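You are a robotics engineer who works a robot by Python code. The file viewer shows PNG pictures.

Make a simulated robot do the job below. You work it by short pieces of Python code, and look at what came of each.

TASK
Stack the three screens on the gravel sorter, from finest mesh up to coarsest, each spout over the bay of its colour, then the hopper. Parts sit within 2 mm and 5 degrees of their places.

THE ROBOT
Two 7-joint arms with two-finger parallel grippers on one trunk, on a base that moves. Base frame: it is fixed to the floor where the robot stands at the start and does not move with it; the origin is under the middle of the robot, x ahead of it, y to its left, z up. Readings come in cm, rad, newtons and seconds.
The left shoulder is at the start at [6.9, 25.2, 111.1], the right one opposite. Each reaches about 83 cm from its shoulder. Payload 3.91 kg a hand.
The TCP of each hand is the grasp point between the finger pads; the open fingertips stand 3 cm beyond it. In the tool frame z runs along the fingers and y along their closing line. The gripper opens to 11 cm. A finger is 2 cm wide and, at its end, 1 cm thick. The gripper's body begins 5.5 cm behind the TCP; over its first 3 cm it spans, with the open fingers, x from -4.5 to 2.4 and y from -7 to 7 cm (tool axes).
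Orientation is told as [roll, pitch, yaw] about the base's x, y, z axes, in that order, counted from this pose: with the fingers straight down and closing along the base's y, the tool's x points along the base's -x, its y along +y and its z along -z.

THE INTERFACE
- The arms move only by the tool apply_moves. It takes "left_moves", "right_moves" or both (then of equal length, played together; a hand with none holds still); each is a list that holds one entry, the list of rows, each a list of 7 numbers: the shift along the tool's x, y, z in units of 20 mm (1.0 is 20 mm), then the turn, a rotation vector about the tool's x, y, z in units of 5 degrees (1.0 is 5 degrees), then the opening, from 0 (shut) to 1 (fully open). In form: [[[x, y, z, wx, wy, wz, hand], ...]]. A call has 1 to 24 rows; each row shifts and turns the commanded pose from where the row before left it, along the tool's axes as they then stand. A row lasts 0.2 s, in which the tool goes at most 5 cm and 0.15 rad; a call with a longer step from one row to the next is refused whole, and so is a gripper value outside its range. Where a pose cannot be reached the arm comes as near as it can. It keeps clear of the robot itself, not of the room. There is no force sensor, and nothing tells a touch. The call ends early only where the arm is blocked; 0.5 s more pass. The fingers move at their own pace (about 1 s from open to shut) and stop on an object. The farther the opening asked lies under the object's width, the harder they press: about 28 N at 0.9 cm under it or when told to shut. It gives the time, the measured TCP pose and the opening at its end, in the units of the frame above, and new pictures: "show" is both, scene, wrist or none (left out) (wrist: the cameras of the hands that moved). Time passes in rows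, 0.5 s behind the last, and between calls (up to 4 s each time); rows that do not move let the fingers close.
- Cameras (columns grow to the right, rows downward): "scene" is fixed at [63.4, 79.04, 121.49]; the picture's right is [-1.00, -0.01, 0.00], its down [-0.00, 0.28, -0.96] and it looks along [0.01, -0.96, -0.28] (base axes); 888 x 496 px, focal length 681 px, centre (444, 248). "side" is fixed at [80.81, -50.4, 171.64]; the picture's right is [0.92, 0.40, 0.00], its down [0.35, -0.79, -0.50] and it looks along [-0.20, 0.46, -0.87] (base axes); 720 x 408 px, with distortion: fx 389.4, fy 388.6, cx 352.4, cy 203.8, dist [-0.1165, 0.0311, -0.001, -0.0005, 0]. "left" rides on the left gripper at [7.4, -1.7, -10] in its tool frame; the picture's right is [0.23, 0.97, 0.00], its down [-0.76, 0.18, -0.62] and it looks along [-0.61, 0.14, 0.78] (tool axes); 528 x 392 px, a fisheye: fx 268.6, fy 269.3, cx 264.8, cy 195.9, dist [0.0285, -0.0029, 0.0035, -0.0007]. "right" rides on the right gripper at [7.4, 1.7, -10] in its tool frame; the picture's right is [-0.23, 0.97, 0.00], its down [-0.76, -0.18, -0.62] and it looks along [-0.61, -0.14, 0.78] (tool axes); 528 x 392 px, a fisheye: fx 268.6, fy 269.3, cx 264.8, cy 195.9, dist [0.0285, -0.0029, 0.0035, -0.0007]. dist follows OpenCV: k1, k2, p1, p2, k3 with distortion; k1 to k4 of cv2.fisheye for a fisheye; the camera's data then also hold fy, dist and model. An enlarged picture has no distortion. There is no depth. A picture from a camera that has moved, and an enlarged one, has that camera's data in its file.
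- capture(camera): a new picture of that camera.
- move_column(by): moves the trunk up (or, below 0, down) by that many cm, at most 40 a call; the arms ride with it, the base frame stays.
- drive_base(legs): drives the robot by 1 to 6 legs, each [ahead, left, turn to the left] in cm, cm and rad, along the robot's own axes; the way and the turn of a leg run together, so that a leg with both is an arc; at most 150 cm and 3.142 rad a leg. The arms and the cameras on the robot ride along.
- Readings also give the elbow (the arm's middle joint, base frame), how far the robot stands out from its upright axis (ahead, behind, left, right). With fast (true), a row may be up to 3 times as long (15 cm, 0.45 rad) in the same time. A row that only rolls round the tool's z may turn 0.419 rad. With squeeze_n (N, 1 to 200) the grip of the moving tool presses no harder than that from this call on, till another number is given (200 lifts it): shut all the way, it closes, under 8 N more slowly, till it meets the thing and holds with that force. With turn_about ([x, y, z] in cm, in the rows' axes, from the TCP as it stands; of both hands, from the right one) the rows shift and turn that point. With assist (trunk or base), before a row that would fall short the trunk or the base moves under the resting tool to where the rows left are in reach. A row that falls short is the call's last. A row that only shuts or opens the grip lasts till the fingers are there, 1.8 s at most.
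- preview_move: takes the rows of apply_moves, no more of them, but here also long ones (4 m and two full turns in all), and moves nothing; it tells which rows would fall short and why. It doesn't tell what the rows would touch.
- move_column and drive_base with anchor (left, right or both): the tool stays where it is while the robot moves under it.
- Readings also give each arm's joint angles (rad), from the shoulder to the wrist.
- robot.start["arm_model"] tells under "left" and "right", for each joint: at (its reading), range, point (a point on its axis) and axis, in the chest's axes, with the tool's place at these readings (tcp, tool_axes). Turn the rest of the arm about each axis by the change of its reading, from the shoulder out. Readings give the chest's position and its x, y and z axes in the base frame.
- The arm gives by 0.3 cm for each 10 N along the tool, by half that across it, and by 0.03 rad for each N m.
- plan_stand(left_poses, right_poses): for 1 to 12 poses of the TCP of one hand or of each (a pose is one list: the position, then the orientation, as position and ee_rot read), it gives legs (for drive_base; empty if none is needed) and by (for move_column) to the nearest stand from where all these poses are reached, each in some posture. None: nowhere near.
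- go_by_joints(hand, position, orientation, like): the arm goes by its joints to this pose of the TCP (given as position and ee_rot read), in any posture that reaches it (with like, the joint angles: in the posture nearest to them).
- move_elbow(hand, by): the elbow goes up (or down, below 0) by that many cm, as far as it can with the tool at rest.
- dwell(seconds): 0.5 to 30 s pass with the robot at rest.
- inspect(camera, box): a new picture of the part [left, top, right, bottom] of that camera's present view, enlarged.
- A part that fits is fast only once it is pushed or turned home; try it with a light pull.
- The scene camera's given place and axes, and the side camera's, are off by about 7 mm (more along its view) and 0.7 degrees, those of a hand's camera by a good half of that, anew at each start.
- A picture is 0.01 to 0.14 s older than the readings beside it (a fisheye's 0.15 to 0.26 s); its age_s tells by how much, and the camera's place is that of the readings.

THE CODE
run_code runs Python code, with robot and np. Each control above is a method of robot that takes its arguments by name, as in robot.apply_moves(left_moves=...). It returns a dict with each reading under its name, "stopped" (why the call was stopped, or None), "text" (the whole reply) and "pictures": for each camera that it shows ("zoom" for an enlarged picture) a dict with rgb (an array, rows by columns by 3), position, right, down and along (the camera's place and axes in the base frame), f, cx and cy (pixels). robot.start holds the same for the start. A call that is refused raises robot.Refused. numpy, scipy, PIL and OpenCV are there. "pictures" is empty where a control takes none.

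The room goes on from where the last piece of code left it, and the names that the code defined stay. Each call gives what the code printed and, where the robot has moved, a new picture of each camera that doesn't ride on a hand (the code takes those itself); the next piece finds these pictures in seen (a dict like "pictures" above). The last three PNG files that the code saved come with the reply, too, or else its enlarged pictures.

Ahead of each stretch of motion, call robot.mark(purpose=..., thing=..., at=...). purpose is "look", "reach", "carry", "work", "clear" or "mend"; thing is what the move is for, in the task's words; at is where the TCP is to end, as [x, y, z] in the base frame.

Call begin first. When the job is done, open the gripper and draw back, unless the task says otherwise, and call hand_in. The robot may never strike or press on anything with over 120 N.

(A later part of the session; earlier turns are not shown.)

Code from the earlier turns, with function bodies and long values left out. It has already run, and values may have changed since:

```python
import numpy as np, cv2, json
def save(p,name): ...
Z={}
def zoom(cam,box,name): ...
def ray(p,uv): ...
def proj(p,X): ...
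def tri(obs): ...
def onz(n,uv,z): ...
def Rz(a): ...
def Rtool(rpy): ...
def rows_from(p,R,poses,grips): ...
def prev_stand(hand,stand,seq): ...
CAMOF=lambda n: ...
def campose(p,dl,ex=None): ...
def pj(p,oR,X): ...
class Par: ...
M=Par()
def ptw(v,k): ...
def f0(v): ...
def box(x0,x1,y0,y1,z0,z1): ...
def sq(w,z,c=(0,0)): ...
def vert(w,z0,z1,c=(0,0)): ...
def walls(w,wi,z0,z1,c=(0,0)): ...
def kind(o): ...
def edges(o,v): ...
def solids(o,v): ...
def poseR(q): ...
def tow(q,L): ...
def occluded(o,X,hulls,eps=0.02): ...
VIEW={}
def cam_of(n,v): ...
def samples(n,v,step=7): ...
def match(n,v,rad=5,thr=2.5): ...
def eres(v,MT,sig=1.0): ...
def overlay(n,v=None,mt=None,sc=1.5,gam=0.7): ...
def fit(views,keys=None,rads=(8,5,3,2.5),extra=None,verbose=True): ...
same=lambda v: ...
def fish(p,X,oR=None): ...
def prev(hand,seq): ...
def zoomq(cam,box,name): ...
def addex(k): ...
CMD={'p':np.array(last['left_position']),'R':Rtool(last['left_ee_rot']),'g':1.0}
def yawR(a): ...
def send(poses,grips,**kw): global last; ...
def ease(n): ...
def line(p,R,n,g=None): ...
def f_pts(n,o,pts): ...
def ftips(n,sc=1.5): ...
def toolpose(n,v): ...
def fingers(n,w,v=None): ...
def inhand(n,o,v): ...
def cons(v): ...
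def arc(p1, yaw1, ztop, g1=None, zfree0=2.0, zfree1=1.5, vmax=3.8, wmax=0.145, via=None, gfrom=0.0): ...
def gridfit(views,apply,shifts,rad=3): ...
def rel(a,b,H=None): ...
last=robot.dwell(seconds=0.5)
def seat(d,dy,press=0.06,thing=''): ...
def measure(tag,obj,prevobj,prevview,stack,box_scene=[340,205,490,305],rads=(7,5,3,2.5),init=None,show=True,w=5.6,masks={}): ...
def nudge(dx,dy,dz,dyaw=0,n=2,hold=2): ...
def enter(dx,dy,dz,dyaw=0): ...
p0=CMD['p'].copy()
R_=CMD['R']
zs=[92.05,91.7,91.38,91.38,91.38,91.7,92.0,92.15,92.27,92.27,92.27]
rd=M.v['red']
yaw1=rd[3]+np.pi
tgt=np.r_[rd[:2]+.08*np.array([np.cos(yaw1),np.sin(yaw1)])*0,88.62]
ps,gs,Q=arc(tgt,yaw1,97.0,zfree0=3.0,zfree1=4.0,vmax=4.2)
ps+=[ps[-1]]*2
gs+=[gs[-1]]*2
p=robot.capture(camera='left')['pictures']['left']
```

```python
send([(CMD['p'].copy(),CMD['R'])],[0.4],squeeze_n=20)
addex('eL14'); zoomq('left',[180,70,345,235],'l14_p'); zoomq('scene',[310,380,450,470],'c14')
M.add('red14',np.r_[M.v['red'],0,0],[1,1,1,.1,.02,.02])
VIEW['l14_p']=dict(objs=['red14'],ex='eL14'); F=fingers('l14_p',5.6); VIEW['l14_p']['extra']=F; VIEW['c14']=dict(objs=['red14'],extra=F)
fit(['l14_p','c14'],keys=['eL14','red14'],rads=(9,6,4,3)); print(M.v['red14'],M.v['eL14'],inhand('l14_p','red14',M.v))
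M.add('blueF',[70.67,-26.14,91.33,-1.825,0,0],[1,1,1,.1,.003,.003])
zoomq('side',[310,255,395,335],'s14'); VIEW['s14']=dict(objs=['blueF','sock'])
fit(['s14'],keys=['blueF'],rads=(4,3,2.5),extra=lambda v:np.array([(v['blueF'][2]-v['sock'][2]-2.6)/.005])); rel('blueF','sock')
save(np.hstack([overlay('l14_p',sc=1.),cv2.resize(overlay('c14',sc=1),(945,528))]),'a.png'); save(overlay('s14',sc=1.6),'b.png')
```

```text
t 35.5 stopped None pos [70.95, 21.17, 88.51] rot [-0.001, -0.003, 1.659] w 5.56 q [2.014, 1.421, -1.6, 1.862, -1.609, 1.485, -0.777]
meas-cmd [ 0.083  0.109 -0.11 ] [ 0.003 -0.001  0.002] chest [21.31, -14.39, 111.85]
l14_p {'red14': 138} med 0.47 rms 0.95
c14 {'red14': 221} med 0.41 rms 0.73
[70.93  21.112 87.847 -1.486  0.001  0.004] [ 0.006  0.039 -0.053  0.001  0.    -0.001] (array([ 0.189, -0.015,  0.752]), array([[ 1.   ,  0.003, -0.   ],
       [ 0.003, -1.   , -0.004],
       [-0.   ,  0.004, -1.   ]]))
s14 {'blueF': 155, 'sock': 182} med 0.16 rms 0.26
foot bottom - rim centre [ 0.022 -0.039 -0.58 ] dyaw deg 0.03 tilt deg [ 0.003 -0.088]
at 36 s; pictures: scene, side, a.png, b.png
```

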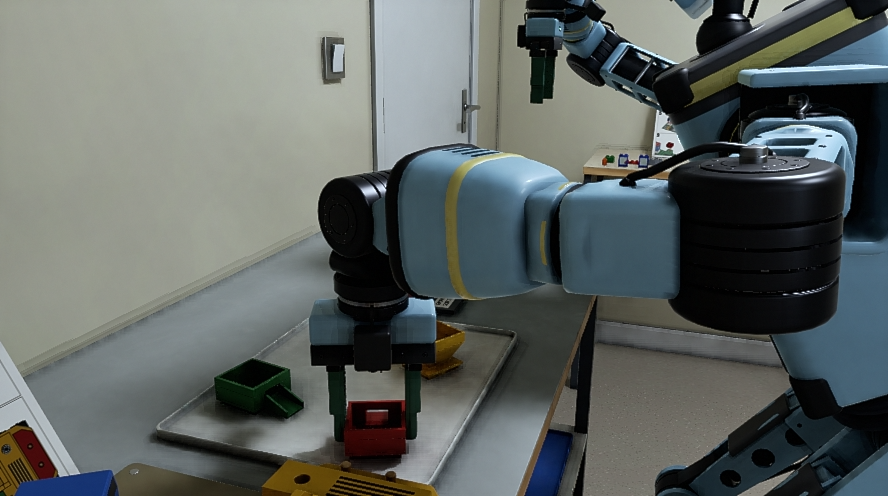

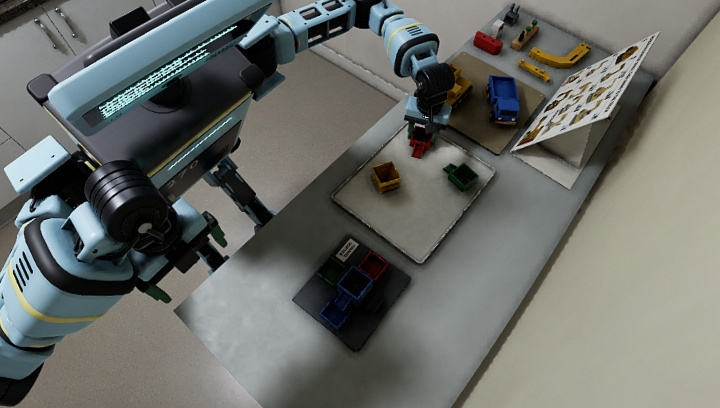

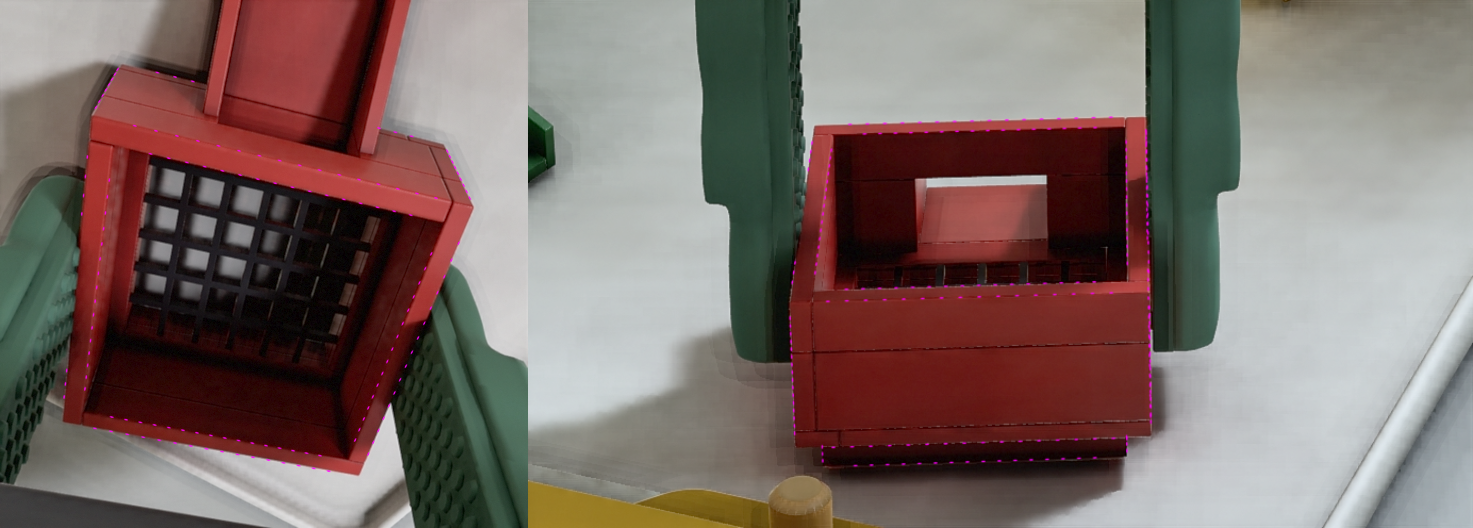

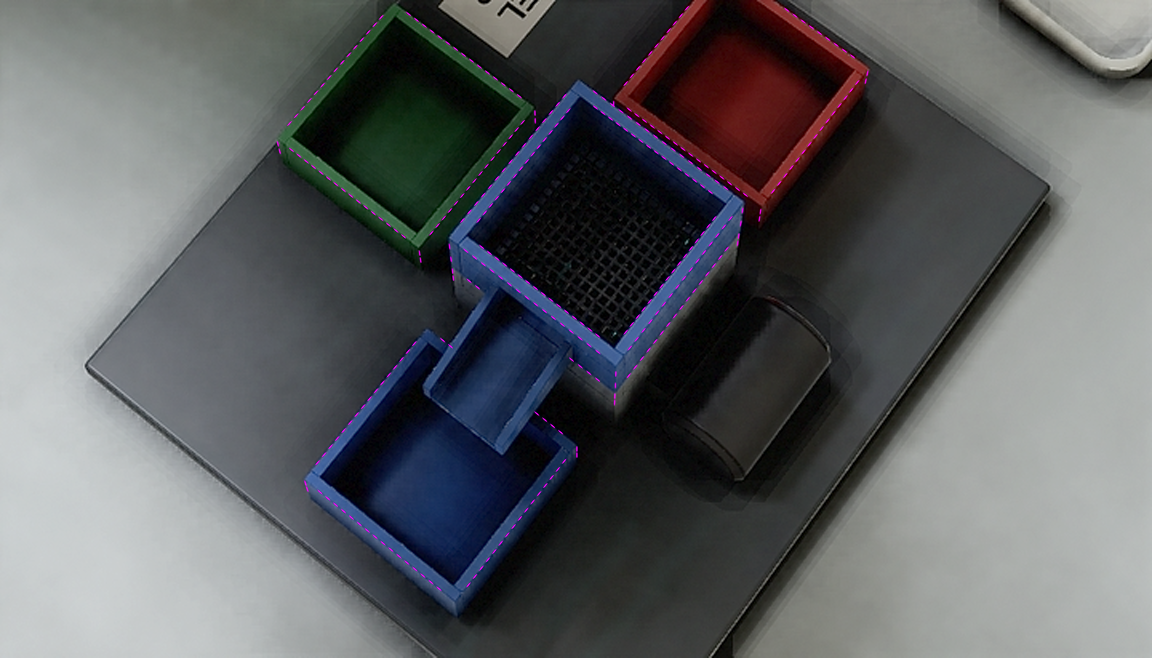

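```python
def target_for(view,obj,base,spout,gap,turns=0):
    d,Rr=inhand(view,obj,M.v); b=M.v[base]; H=M.v['Hp'][0] if kind(obj)=='hop' else M.v['H'][0]
    yaw=spout; R=yawR(yaw); return np.r_[b[:2],b[2]+H+M.v['Hf'][0]+gap]-R@d
yaw1=M.v['sock'][3]+np.pi/2+np.pi
tgt=target_for('l14_p','red14','blueF',yaw1,0.3); print(tgt,yaw1)
ps,gs,Q=arc(tgt,yaw1,97.5,zfree0=3.0,zfree1=1.2,wmax=0.148); print(len(ps)); print(Q)
print(robot.preview_move(left_moves=[rows_from(CMD['p'],CMD['R'],ps[:24],gs[:24])])['text'])
```

```text
[ 70.661 -26.357  95.557] 4.456803820695118
24
[[ 70.867  21.061  89.685   1.657]
 [ 70.867  21.057  91.816   1.657]
 [ 70.866  20.761  93.947   1.675]
 [ 70.861  19.509  96.078   1.749]
 [ 70.85   17.087  97.294   1.892]
 [ 70.84   14.659  97.5     2.035]
 [ 70.829  12.232  97.5     2.178]
 [ 70.819   9.804  97.5     2.322]
 [ 70.808   7.376  97.5     2.465]
 [ 70.797   4.948  97.5     2.609]
 [ 70.787   2.52   97.5     2.752]
 [ 70.776   0.092  97.5     2.895]
 [ 70.766  -2.335  97.5     3.039]
 [ 70.755  -4.763  97.5     3.182]
 [ 70.745  -7.191  97.5     3.325]
 [ 70.734  -9.619  97.5     3.469]
 [ 70.723 -12.047  97.5     3.612]
 [ 70.713 -14.474  97.5     3.755]
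 [ 70.702 -16.902  97.5     3.899]
 [ 70.692 -19.33   97.5     4.042]
 [ 70.681 -21.758  97.488   4.185]
 [ 70.671 -24.186  97.382   4.329]
 [ 70.661 -26.357  96.622   4.457]
 [ 70.661 -26.357  95.557   4.457]]
every row is in reach
at 36 s; pictures: scene, side
```

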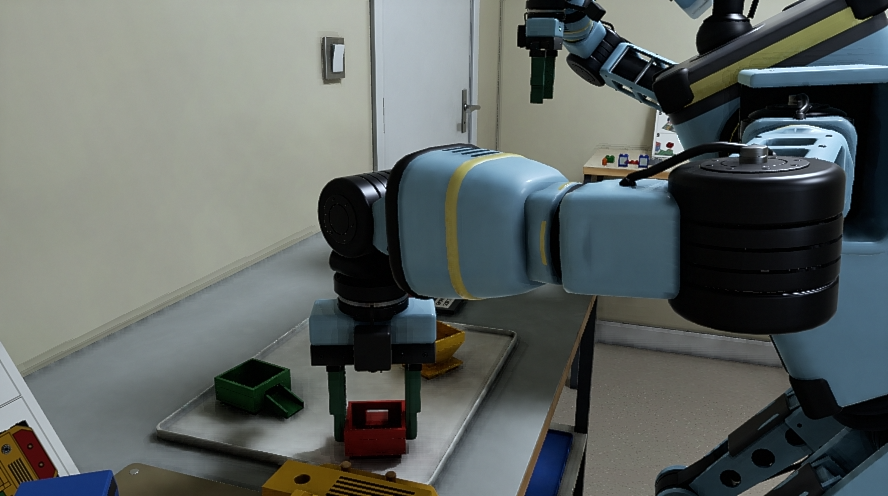

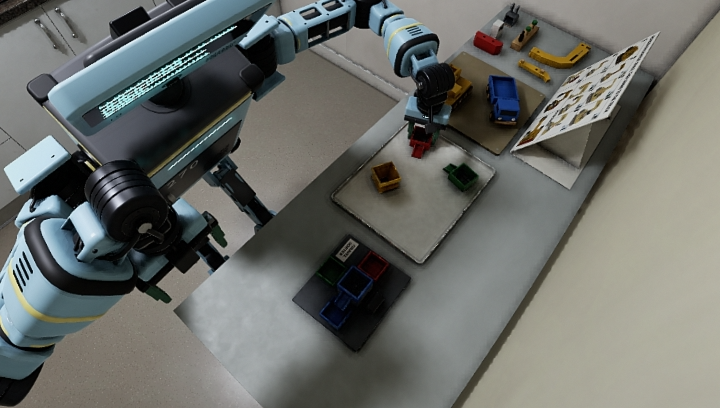

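```python
ps,gs,Q=arc(tgt+[0,0,.9],yaw1,97.7,zfree0=3.0,zfree1=0.6,wmax=0.148); print(len(ps))
robot.mark(purpose='carry',thing='red screen (medium mesh)',at=[float(tgt[0]),float(tgt[1]),float(tgt[2]-.9)])
send(ps,gs); CMD['yaw']=yaw1
if not last['stopped']:
    nudge(0,0,-.92,n=3,hold=3)
    N15=measure('15','red15','red14','l14_p',['blueF','sock'],box_scene=[340,195,490,295]); rel('red15','blueF')
```

```text
24
t 40.8 stopped None pos [70.72, -26.42, 96.4] rot [-0.002, -0.003, -1.828] w 5.56 q [2.194, 0.166, -1.609, 1.29, -1.456, 1.581, 2.7]
meas-cmd [ 0.059 -0.063 -0.057] [-0.002  0.003 -0.002] chest [21.3, -14.37, 111.92]
t 42.1 stopped None pos [70.72, -26.39, 95.58] rot [0.0, -0.003, -1.829] w 5.56 q [2.182, 0.171, -1.616, 1.302, -1.466, 1.569, 2.705]
meas-cmd [ 0.059 -0.033  0.043] [-0.003  0.001 -0.003] chest [21.3, -14.39, 111.92]
l15_p {'blueF': 22, 'red15': 140, 'sock': 20} med 0.46 rms 0.64
l15_w {'blueF': 17, 'red15': 130, 'sock': 98} med 0.30 rms 0.52
c15 {'blueF': 85, 'red15': 119, 'sock': 176} med 0.26 rms 0.57
red15 [ 70.657 -26.245  94.903   1.313   0.     -0.004] ex [-0.059 -0.021 -0.102 -0.    -0.    -0.   ] inhand [ 0.207 -0.014  0.74 ] was [ 0.189 -0.015  0.752] tool [ 70.617 -26.448  95.643] cmd [ 70.661 -26.357  95.537]
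foot bottom - rim centre [-0.025 -0.075  0.398] dyaw deg -0.17 tilt deg [ 0.011 -0.218]
at 42 s; pictures: scene, side, a.png, b.png
```

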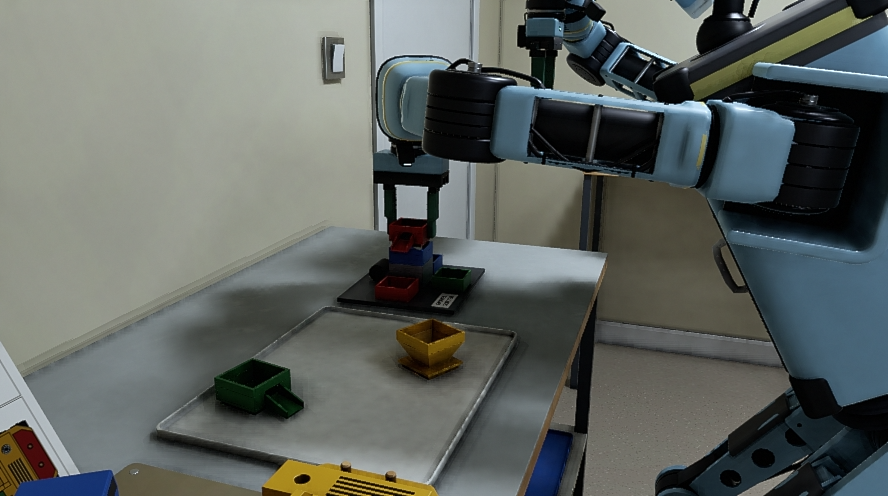

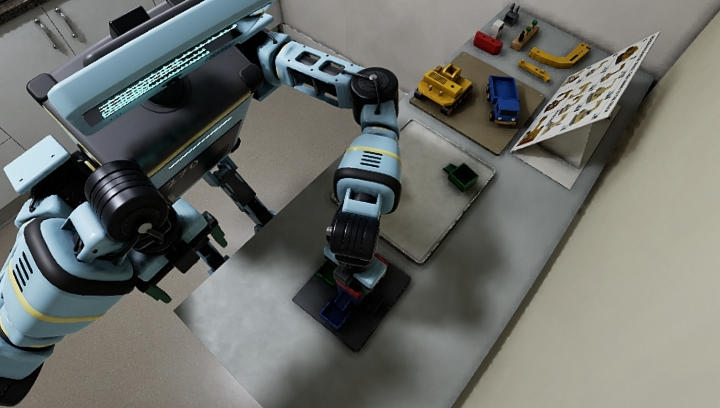

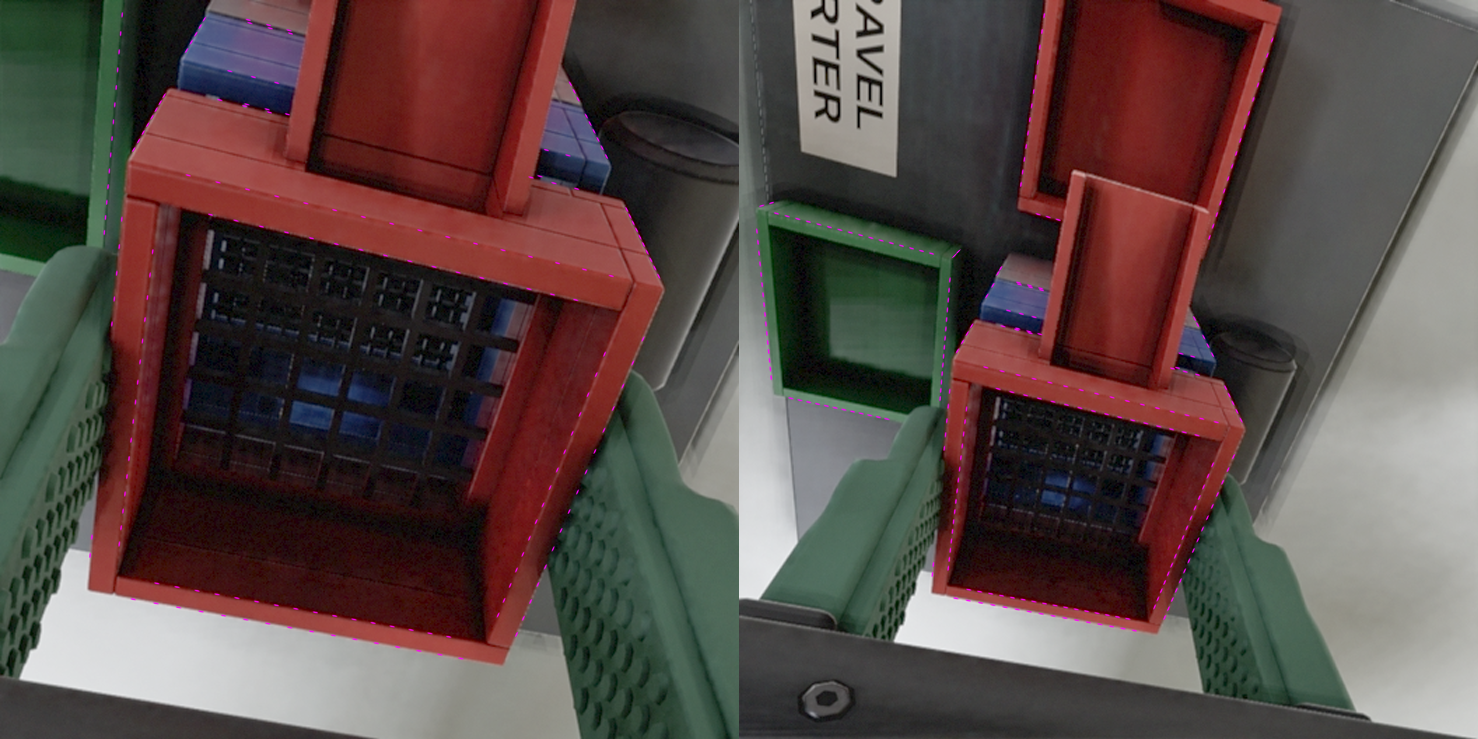

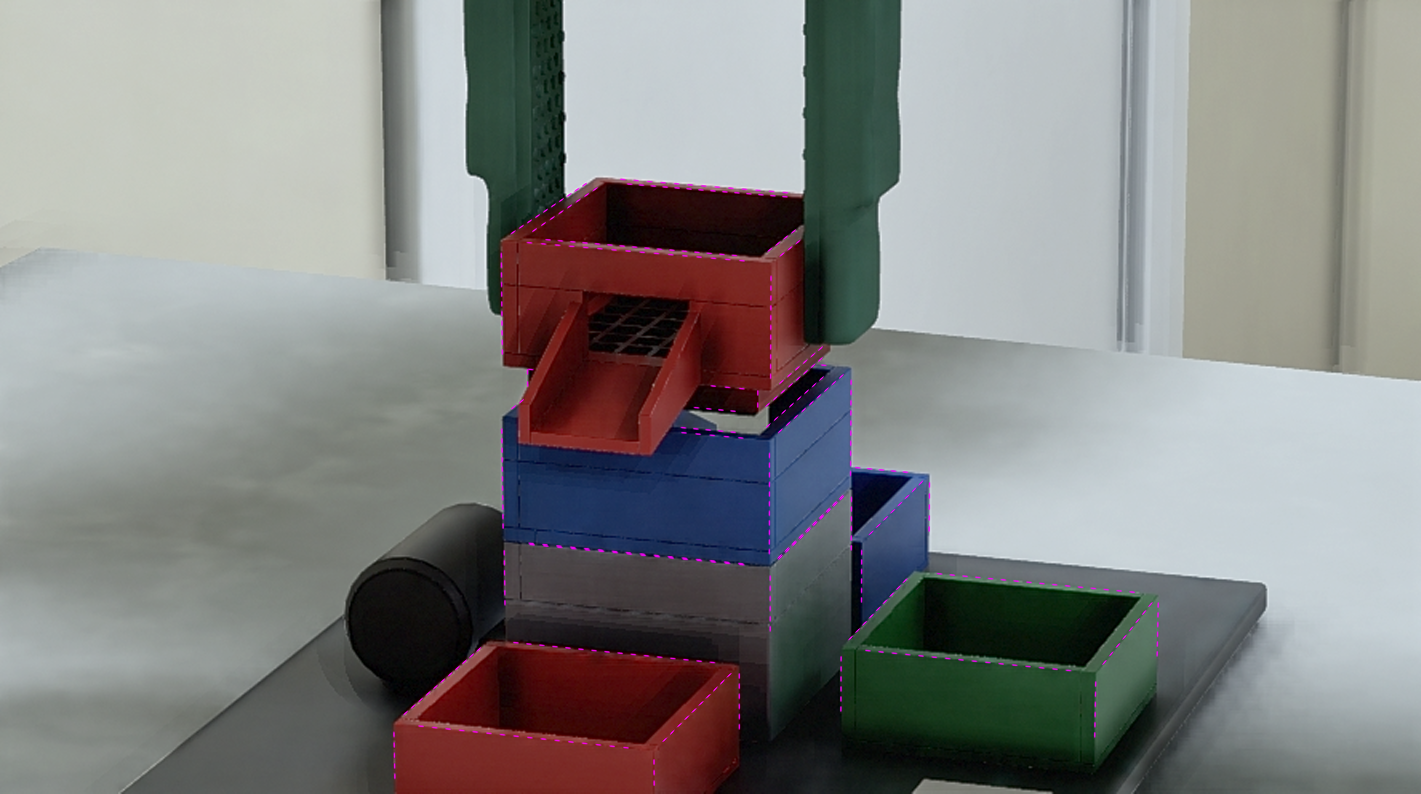

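```python
fit(N15+['s14'],keys=['eL15','red15','blueF'],rads=(3,2.5),verbose=False); rel('blueF','sock'); d,dy=rel('red15','blueF')
def enter(dx,dy,dz,dyaw=0):
    p0=CMD['p'].copy(); y=CMD['yaw']+dyaw
    ps=[(p0+[dx,dy,dz*f],yawR(y)) for f in [0.1,0.3,.5,.67,.84,1,1,1]]
    send(ps,[CMD['g']]*len(ps)); CMD['yaw']=y
enter(-d[0]*.85,-d[1]*.85,-d[2]-.28,-dy*.7)
N16=measure('16','red16','red15','l15_p',['blueF','sock'],box_scene=[340,195,490,295],show=False); rel('red16','blueF'); save(Z['c16'],'a.png')
```

```text
foot bottom - rim centre [ 0.014 -0.034 -0.596] dyaw deg 0.13 tilt deg [ 0.06  -0.025]
foot bottom - rim centre [-0.023 -0.074  0.415] dyaw deg -0.29 tilt deg [ 0.002 -0.208]
t 43.8 stopped None pos [70.64, -26.37, 94.77] rot [0.0, -0.003, -1.829] w 5.56 q [2.169, 0.171, -1.623, 1.304, -1.475, 1.557, 2.707]
meas-cmd [-0.041 -0.076 -0.071] [-0.003  0.001 -0.006] chest [21.3, -14.39, 111.92]
l16_p {'sock': 37, 'blueF': 22, 'red16': 141} med 0.36 rms 0.63
l16_w {'sock': 108, 'blueF': 15, 'red16': 133} med 0.31 rms 0.54
c16 {'sock': 176, 'blueF': 70, 'red16': 106} med 0.26 rms 0.54
red16 [ 70.671 -26.214  94.094   1.313  -0.001  -0.003] ex [ 0.059  0.019 -0.027 -0.002  0.001  0.001] inhand [ 0.207 -0.01   0.738] was [ 0.208 -0.014  0.74 ] tool [ 70.627 -26.415  94.833] cmd [ 70.681 -26.294  94.841]
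foot bottom - rim centre [-0.01  -0.051 -0.394] dyaw deg -0.25 tilt deg [-0.08  -0.144]
at 44 s; pictures: scene, side, a.png
```

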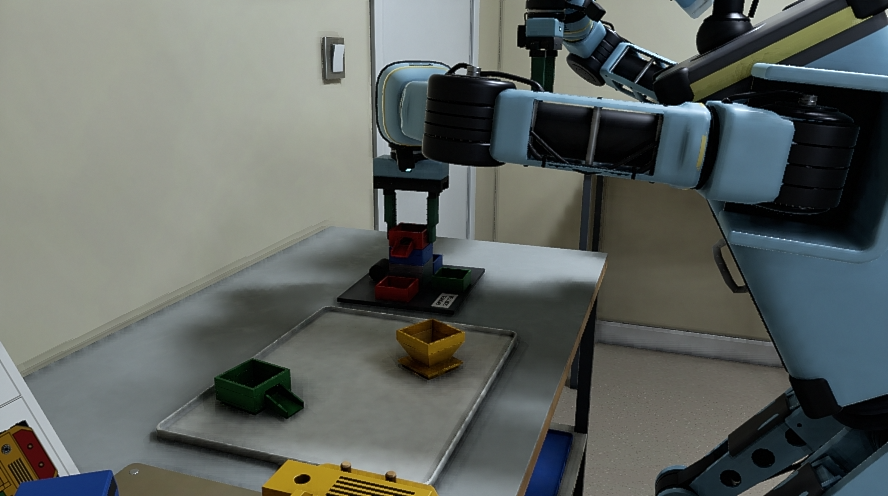

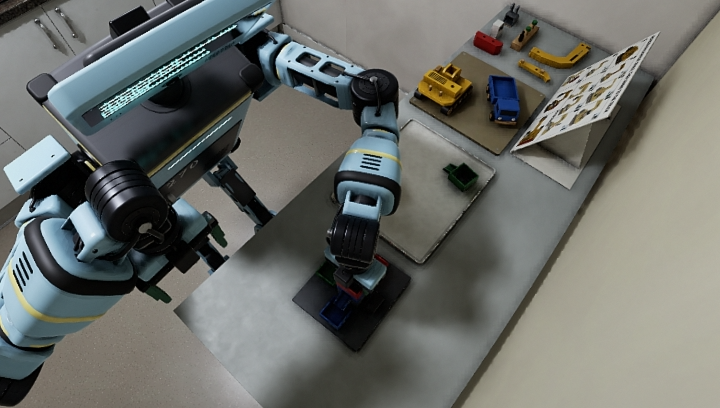

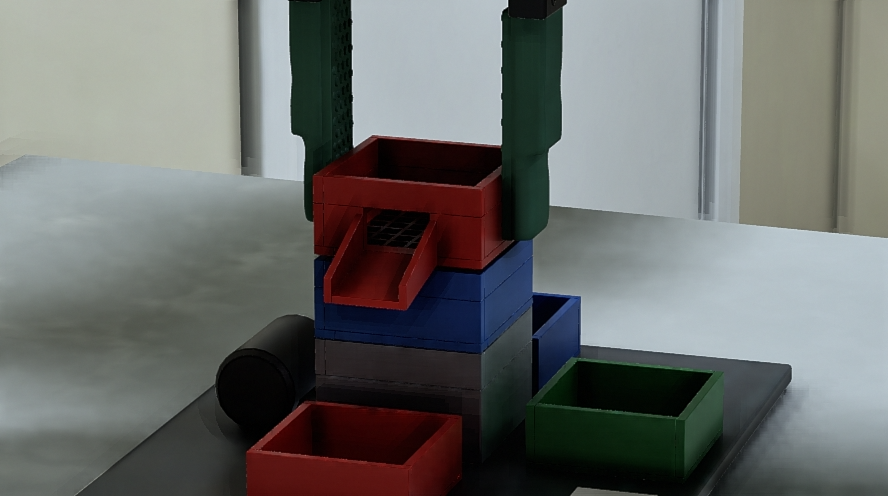

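```python
robot.mark(purpose='carry',thing='red screen (medium mesh)',at=[70.68,-26.22,94.5])
p0=CMD['p'].copy()
send([(p0+[0,.075,-.05],CMD['R']),(p0+[0,.075,-.2],CMD['R']),(p0+[0,.075,-.35],CMD['R'])],[CMD['g']]*3)
robot.mark(purpose='clear',thing='red screen (medium mesh)',at=[float(x) for x in CMD['p']])
send([(CMD['p'].copy(),CMD['R'])],[0.70])
gr=M.v['green']; yaw1=gr[3]; tgt=np.r_[gr[:2],88.62]
ps,gs,Q=arc(tgt,yaw1,99.5,zfree0=3.2,zfree1=4.0,vmax=4.2); ps+=[ps[-1]]*2; gs+=[gs[-1]]*2; print(len(ps)); print(Q)
print(robot.preview_move(left_moves=[rows_from(CMD['p'],CMD['R'],ps[:24],gs[:24])])['text'])
zoomq('scene',[340,195,490,295],'c17'); save(Z['c17'],'a.png')
```

```text
t 44.7 stopped None pos [70.71, -26.1, 94.65] rot [-0.002, -0.003, -1.829] w 5.56 q [2.166, 0.175, -1.623, 1.306, -1.477, 1.555, 2.704]
meas-cmd [0.029 0.119 0.159] [-0.002  0.003 -0.006] chest [21.29, -14.39, 111.92]
t 45.5 stopped None pos [70.73, -26.15, 94.55] rot [0.0, -0.003, -1.82] w 7.76 q [2.164, 0.175, -1.625, 1.306, -1.477, 1.555, 2.712]
meas-cmd [0.049 0.069 0.059] [-0.003  0.001  0.003] chest [21.29, -14.39, 111.92]
22
[[ 70.681 -26.219  95.534   4.46 ]
 [ 70.681 -26.219  97.62    4.46 ]
 [ 71.441 -24.163  99.216   4.365]
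 [ 72.537 -21.202  99.494   4.227]
 [ 73.633 -18.241  99.5     4.09 ]
 [ 74.729 -15.279  99.5     3.952]
 [ 75.824 -12.318  99.5     3.815]
 [ 76.92   -9.357  99.5     3.677]
 [ 78.016  -6.395  99.5     3.54 ]
 [ 79.112  -3.434  99.5     3.403]
 [ 80.207  -0.473  99.5     3.265]
 [ 81.303   2.488  99.5     3.128]
 [ 82.399   5.45   99.5     2.99 ]
 [ 83.495   8.411  99.408   2.853]
 [ 84.533  11.217  98.007   2.722]
 [ 84.966  12.387  95.921   2.668]
 [ 85.11   12.775  93.835   2.65 ]
 [ 85.128  12.825  91.749   2.648]
 [ 85.128  12.825  89.663   2.648]
 [ 85.128  12.825  88.62    2.648]]
every row is in reach
at 46 s; pictures: scene, side, a.png
```

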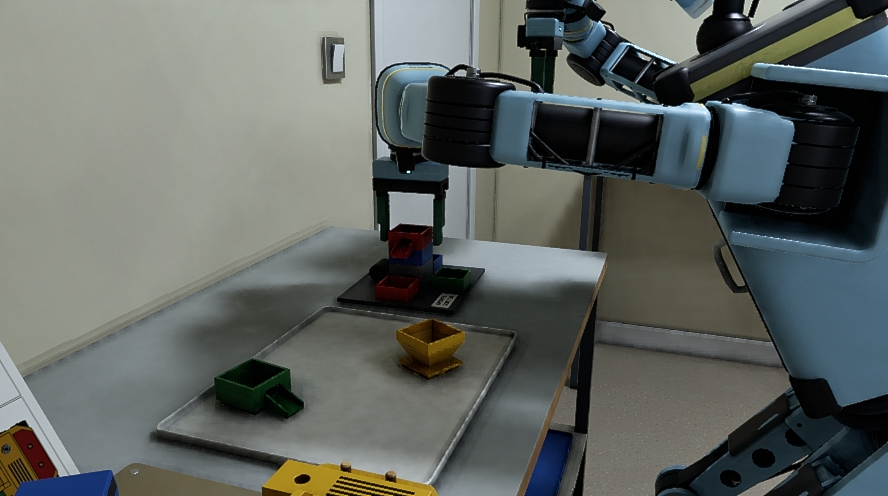

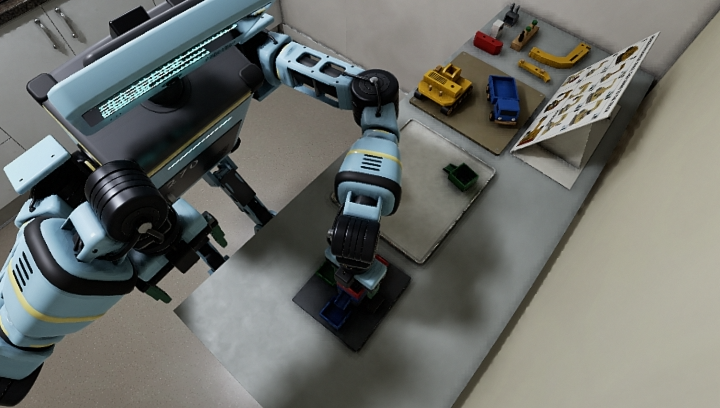

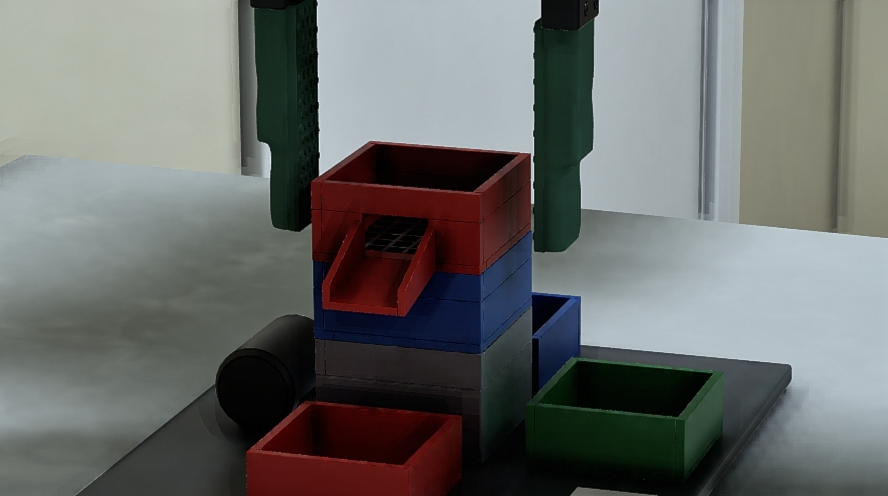

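```python
addex('eL17'); zoomq('left',[140,10,400,240],'l17')
M.add('redF',[70.70,-26.15,93.92,1.315,0,0],[1,1,1,.1,.003,.003])
VIEW['l17']=dict(objs=['redF','blueF','sock'],ex='eL17'); F=fingers('l17',7.75); VIEW['l17']['extra']=F; VIEW['c17']=dict(objs=['redF','blueF','sock'],extra=F)
fit(['l17','c17'],keys=['eL17','redF','blueF'],rads=(6,4,3,2.5)); rel('blueF','sock'); rel('redF','blueF'); print(M.v['redF'],M.v['sock'])
robot.mark(purpose='reach',thing='green screen (coarsest mesh)',at=[float(x) for x in tgt])
send(ps,gs); CMD['yaw']=yaw1
p=robot.capture(camera='left')['pictures']['left']; save(p,'a.png')
```

```text
l17 {'sock': 107, 'blueF': 16, 'redF': 135} med 0.30 rms 0.46
c17 {'sock': 176, 'blueF': 68, 'redF': 126} med 0.21 rms 0.50
foot bottom - rim centre [ 0.024  0.01  -0.605] dyaw deg -0.03 tilt deg [ 0.094 -0.02 ]
foot bottom - rim centre [ 0.029  0.019 -0.55 ] dyaw deg 0.06 tilt deg [0.035 0.089]
[ 70.734 -26.109  93.93    1.316   0.001   0.002] [ 70.677 -26.131  88.724  -0.256]
t 50.0 stopped None pos [85.19, 12.77, 88.45] rot [0.003, -0.002, 2.651] w 7.76 q [2.047, 0.913, -1.616, 1.23, -1.562, 1.496, 0.091]
meas-cmd [ 0.062 -0.055 -0.17 ] [-0.002  0.003  0.003] chest [21.32, -14.4, 111.43]
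at 50 s; pictures: scene, side, a.png
```

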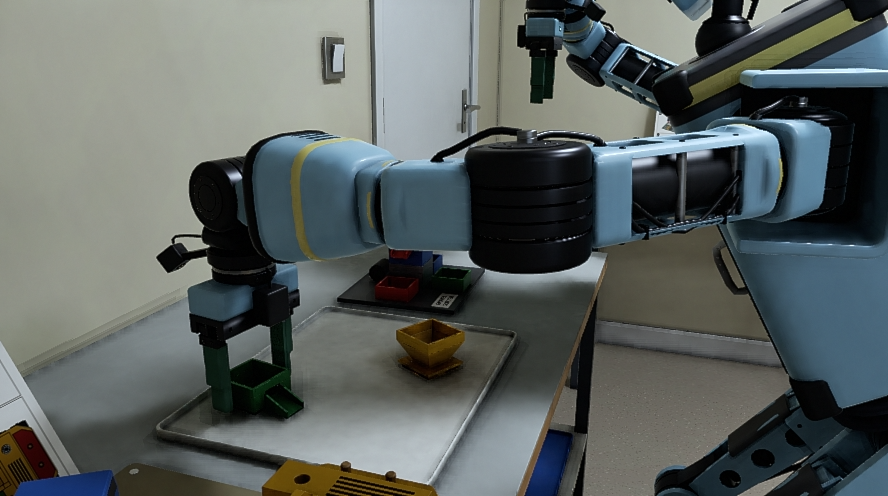

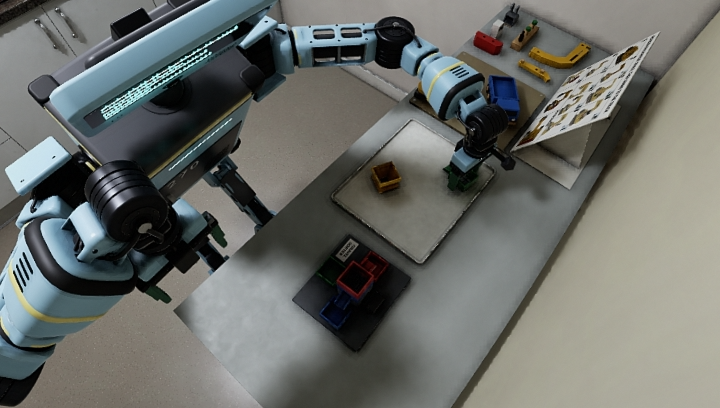

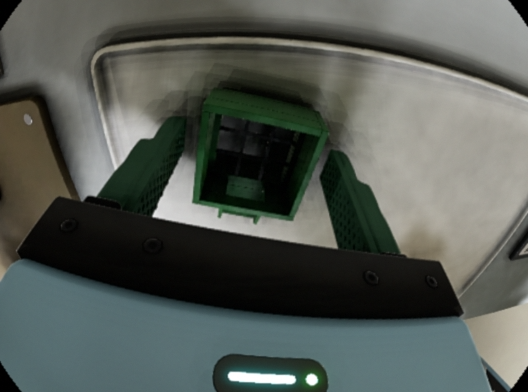

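```python
send([(CMD['p'].copy(),CMD['R'])],[0.4],squeeze_n=20)
addex('eL18'); zoomq('left',[180,70,345,235],'l18_p'); zoomq('scene',[190,335,330,430],'c18')
M.add('green18',np.r_[M.v['green'],0,0],[1,1,1,.1,.02,.02])
VIEW['l18_p']=dict(objs=['green18'],ex='eL18'); F=fingers('l18_p',5.6); VIEW['l18_p']['extra']=F; VIEW['c18']=dict(objs=['green18'],extra=F)
fit(['l18_p','c18'],keys=['eL18','green18'],rads=(9,6,4,3)); print(M.v['green18'],M.v['eL18'],inhand('l18_p','green18',M.v))
zoomq('side',[310,245,395,330],'s18'); VIEW['s18']=dict(objs=['redF','blueF','sock'])
fit(['s18','l17','c17'],keys=['redF','blueF','eL17'],rads=(4,3,2.5)); rel('blueF','sock'); rel('redF','blueF'); print(M.v['redF'])
save(np.hstack([overlay('l18_p',sc=1.),cv2.resize(overlay('c18',sc=1),(945,528))]),'a.png'); save(overlay('s18',sc=1.6),'b.png')
```

```text
t 51.5 stopped None pos [85.06, 12.75, 88.44] rot [0.004, 0.001, 2.646] w 5.55 q [2.047, 0.911, -1.616, 1.23, -1.562, 1.496, 0.086]
meas-cmd [-0.068 -0.075 -0.18 ] [-0.004  0.001 -0.002] chest [21.32, -14.39, 111.42]
l18_p {'green18': 138} med 0.38 rms 0.87
c18 {'green18': 141} med 0.42 rms 0.65
[85.067 12.751 87.829  2.643  0.001  0.001] [-0.119 -0.095 -0.075 -0.001  0.001  0.001] (array([ 0.028, -0.325,  0.657]), array([[-1.   , -0.002,  0.002],
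       [-0.002,  1.   ,  0.005],
       [-0.002,  0.005, -1.   ]]))
s18 {'sock': 159, 'blueF': 60, 'redF': 163} med 0.20 rms 0.32
l17 {'sock': 107, 'blueF': 16, 'redF': 135} med 0.30 rms 0.45
c17 {'sock': 176, 'blueF': 68, 'redF': 128} med 0.23 rms 0.54
foot bottom - rim centre [ 0.031  0.003 -0.595] dyaw deg 0.08 tilt deg [-0.043  0.185]
foot bottom - rim centre [ 0.016  0.016 -0.561] dyaw deg -0.02 tilt deg [0.012 0.041]
[ 70.737 -26.11   93.929   1.316   0.      0.001]
at 52 s; pictures: scene, side, a.png, b.png
```

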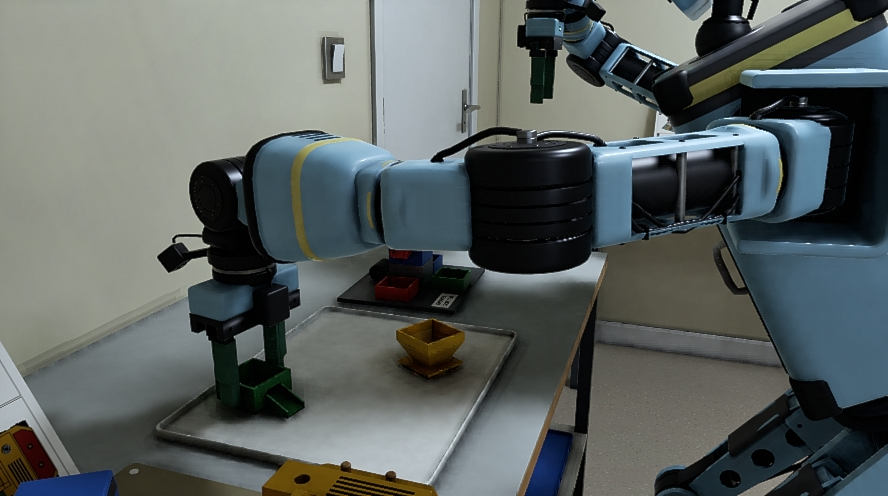

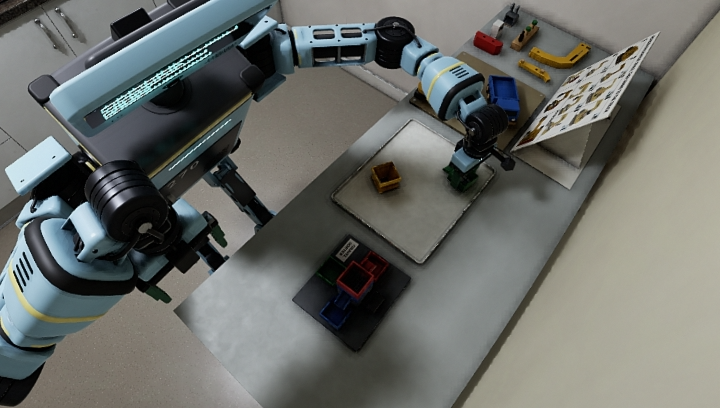

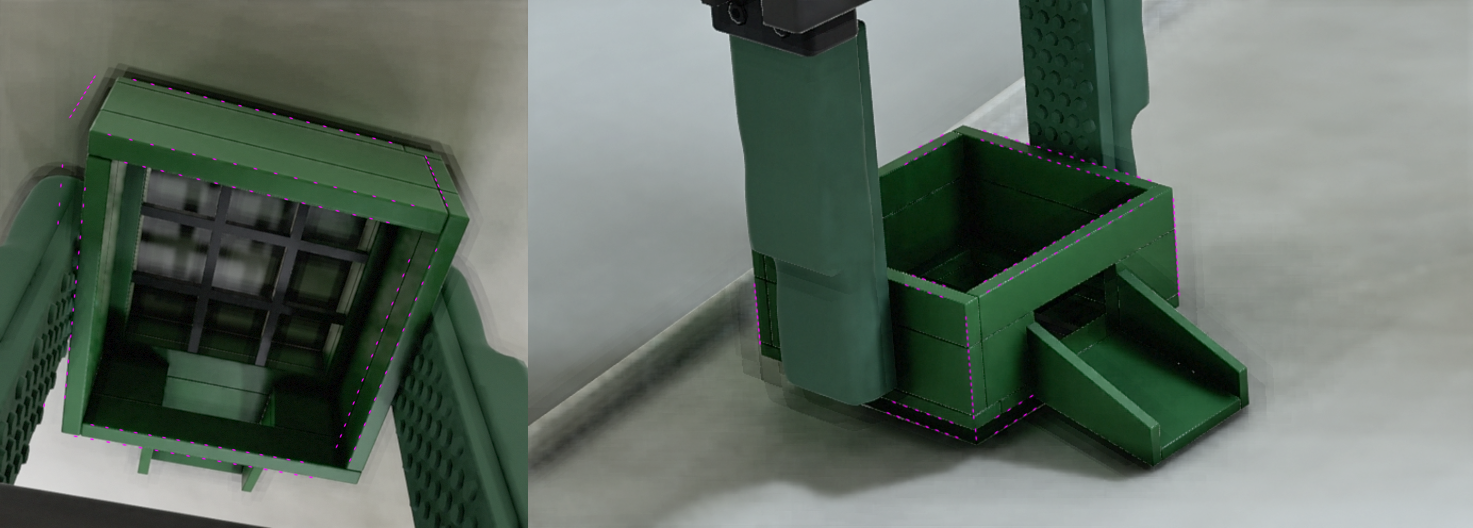

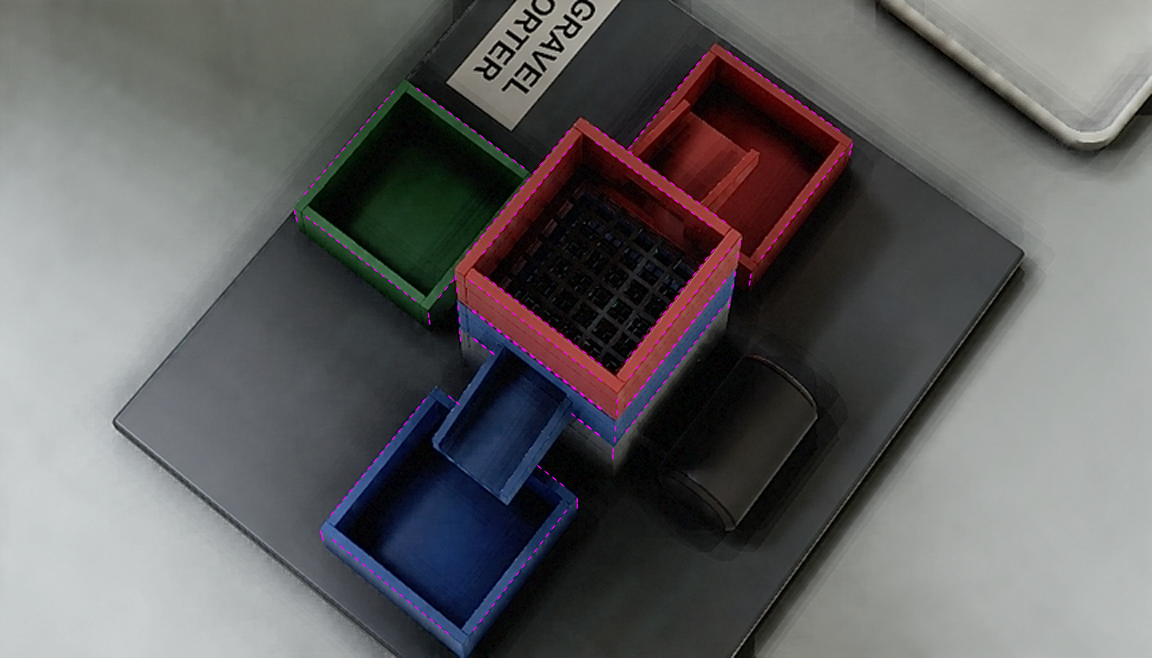

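```python
addex('eL18')
fa=f_pts('l18_p','green18',[([-2.8,-2.8,0],(90,129)),([-2.8,2.8,0],(469,218)),([2.8,2.8,0],(357,484)),([2.8,-2.8,0],(62,432))])
print(fa(M.v)*3)
M.solve(lambda v:3*fa(v),['eL18']); print(fa(M.v)*3)
fit(['l18_p','c18'],keys=['eL18','green18'],rads=(4,3,2.5)); print(M.v['green18'],M.v['eL18'],inhand('l18_p','green18',M.v))
d,_=inhand('l18_p','green18',M.v); assert abs(d[1])<.04
yaw1=M.v['sock'][3]+np.pi
tgt=target_for('l18_p','green18','redF',yaw1,0.3); print(tgt,yaw1)
ps,gs,Q=arc(tgt+[0,0,.9],yaw1,100.3,zfree0=4.0,zfree1=0.6); print(len(ps)); print(Q)
t=robot.preview_move(left_moves=[rows_from(CMD['p'],CMD['R'],ps,gs)])['text']; print(t); assert 'every row' in t
robot.mark(purpose='carry',thing='green screen (coarsest mesh)',at=[float(tgt[0]),float(tgt[1]),float(tgt[2]-.9)])
send(ps,gs); CMD['yaw']=yaw1
if not last['stopped']:
    nudge(0,0,-.92,n=3,hold=3)
    N19=measure('19','green19','green18','l18_p',['redF','blueF','sock'],box_scene=[335,185,495,290]); rel('green19','redF')
```

```text
[-13.119  -0.218  -9.933  -0.489  -8.976  -0.069 -10.868   0.294]
[-0.537  0.503  0.594 -0.16  -0.423 -0.402 -1.034 -0.008]
l18_p {'green18': 147} med 0.45 rms 0.69
c18 {'green18': 140} med 0.30 rms 0.55
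[85.103 12.637 87.77   2.643 -0.001  0.001] [ 0.06   0.057 -0.114  0.    -0.001 -0.   ] (array([ 0.024, -0.003,  0.67 ]), array([[-1.   , -0.001,  0.002],
       [-0.001,  1.   ,  0.002],
       [-0.002,  0.002, -1.   ]]))
[ 70.713 -26.107  98.079] 2.886007493900221
17
[[ 85.128  12.825  89.688   2.648]
 [ 85.128  12.825  91.823   2.648]
 [ 85.11   12.777  93.958   2.648]
 [ 84.987  12.443  96.094   2.65 ]
 [ 84.646  11.524  98.229   2.656]
 [ 83.701   8.971 100.072   2.671]
 [ 82.427   5.529 100.3     2.692]
 [ 81.146   2.071 100.3     2.714]
 [ 79.865  -1.388 100.3     2.735]
 [ 78.585  -4.847 100.3     2.756]
 [ 77.304  -8.306 100.3     2.777]
 [ 76.023 -11.765 100.3     2.798]
 [ 74.743 -15.224 100.3     2.819]
 [ 73.462 -18.682 100.3     2.841]
 [ 72.181 -22.141 100.281   2.862]
 [ 70.908 -25.58   99.953   2.883]
 [ 70.713 -26.107  98.979   2.886]]
every row is in reach
t 55.4 stopped None pos [70.59, -25.95, 99.22] rot [0.007, -0.002, 2.886] w 5.55 q [2.204, 0.173, -1.55, 1.292, -1.456, 1.642, 1.133]
meas-cmd [-0.123  0.157  0.241] [-0.006  0.004 -0.   ] chest [21.28, -14.41, 112.18]
t 56.7 stopped None pos [70.54, -26.1, 98.0] rot [0.006, -0.002, 2.885] w 5.55 q [2.189, 0.176, -1.557, 1.3, -1.468, 1.627, 1.136]
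meas-cmd [-0.173  0.007 -0.059] [-0.005  0.003 -0.001] chest [21.27, -14.44, 112.18]
l19_p {'blueF': 34, 'sock': 24, 'green19': 151, 'redF': 59} med 0.35 rms 0.60
l19_w {'blueF': 36, 'sock': 86, 'green19': 142, 'redF': 54} med 0.18 rms 0.38
c19 {'blueF': 69, 'sock': 156, 'green19': 110, 'redF': 78} med 0.32 rms 0.58
green19 [ 70.496 -26.096  97.5     2.885  -0.002   0.002] ex [-0.07   0.033 -0.078 -0.    -0.001  0.001] inhand [ 0.024 -0.008  0.669] was [ 0.024 -0.003  0.67 ] tool [ 70.472 -26.094  98.169] cmd [ 70.713 -26.107  98.059]
foot bottom - rim centre [-0.247  0.008  0.39 ] dyaw deg -0.12 tilt deg [-0.123  0.114]
at 57 s; pictures: scene, side, a.png, b.png
```

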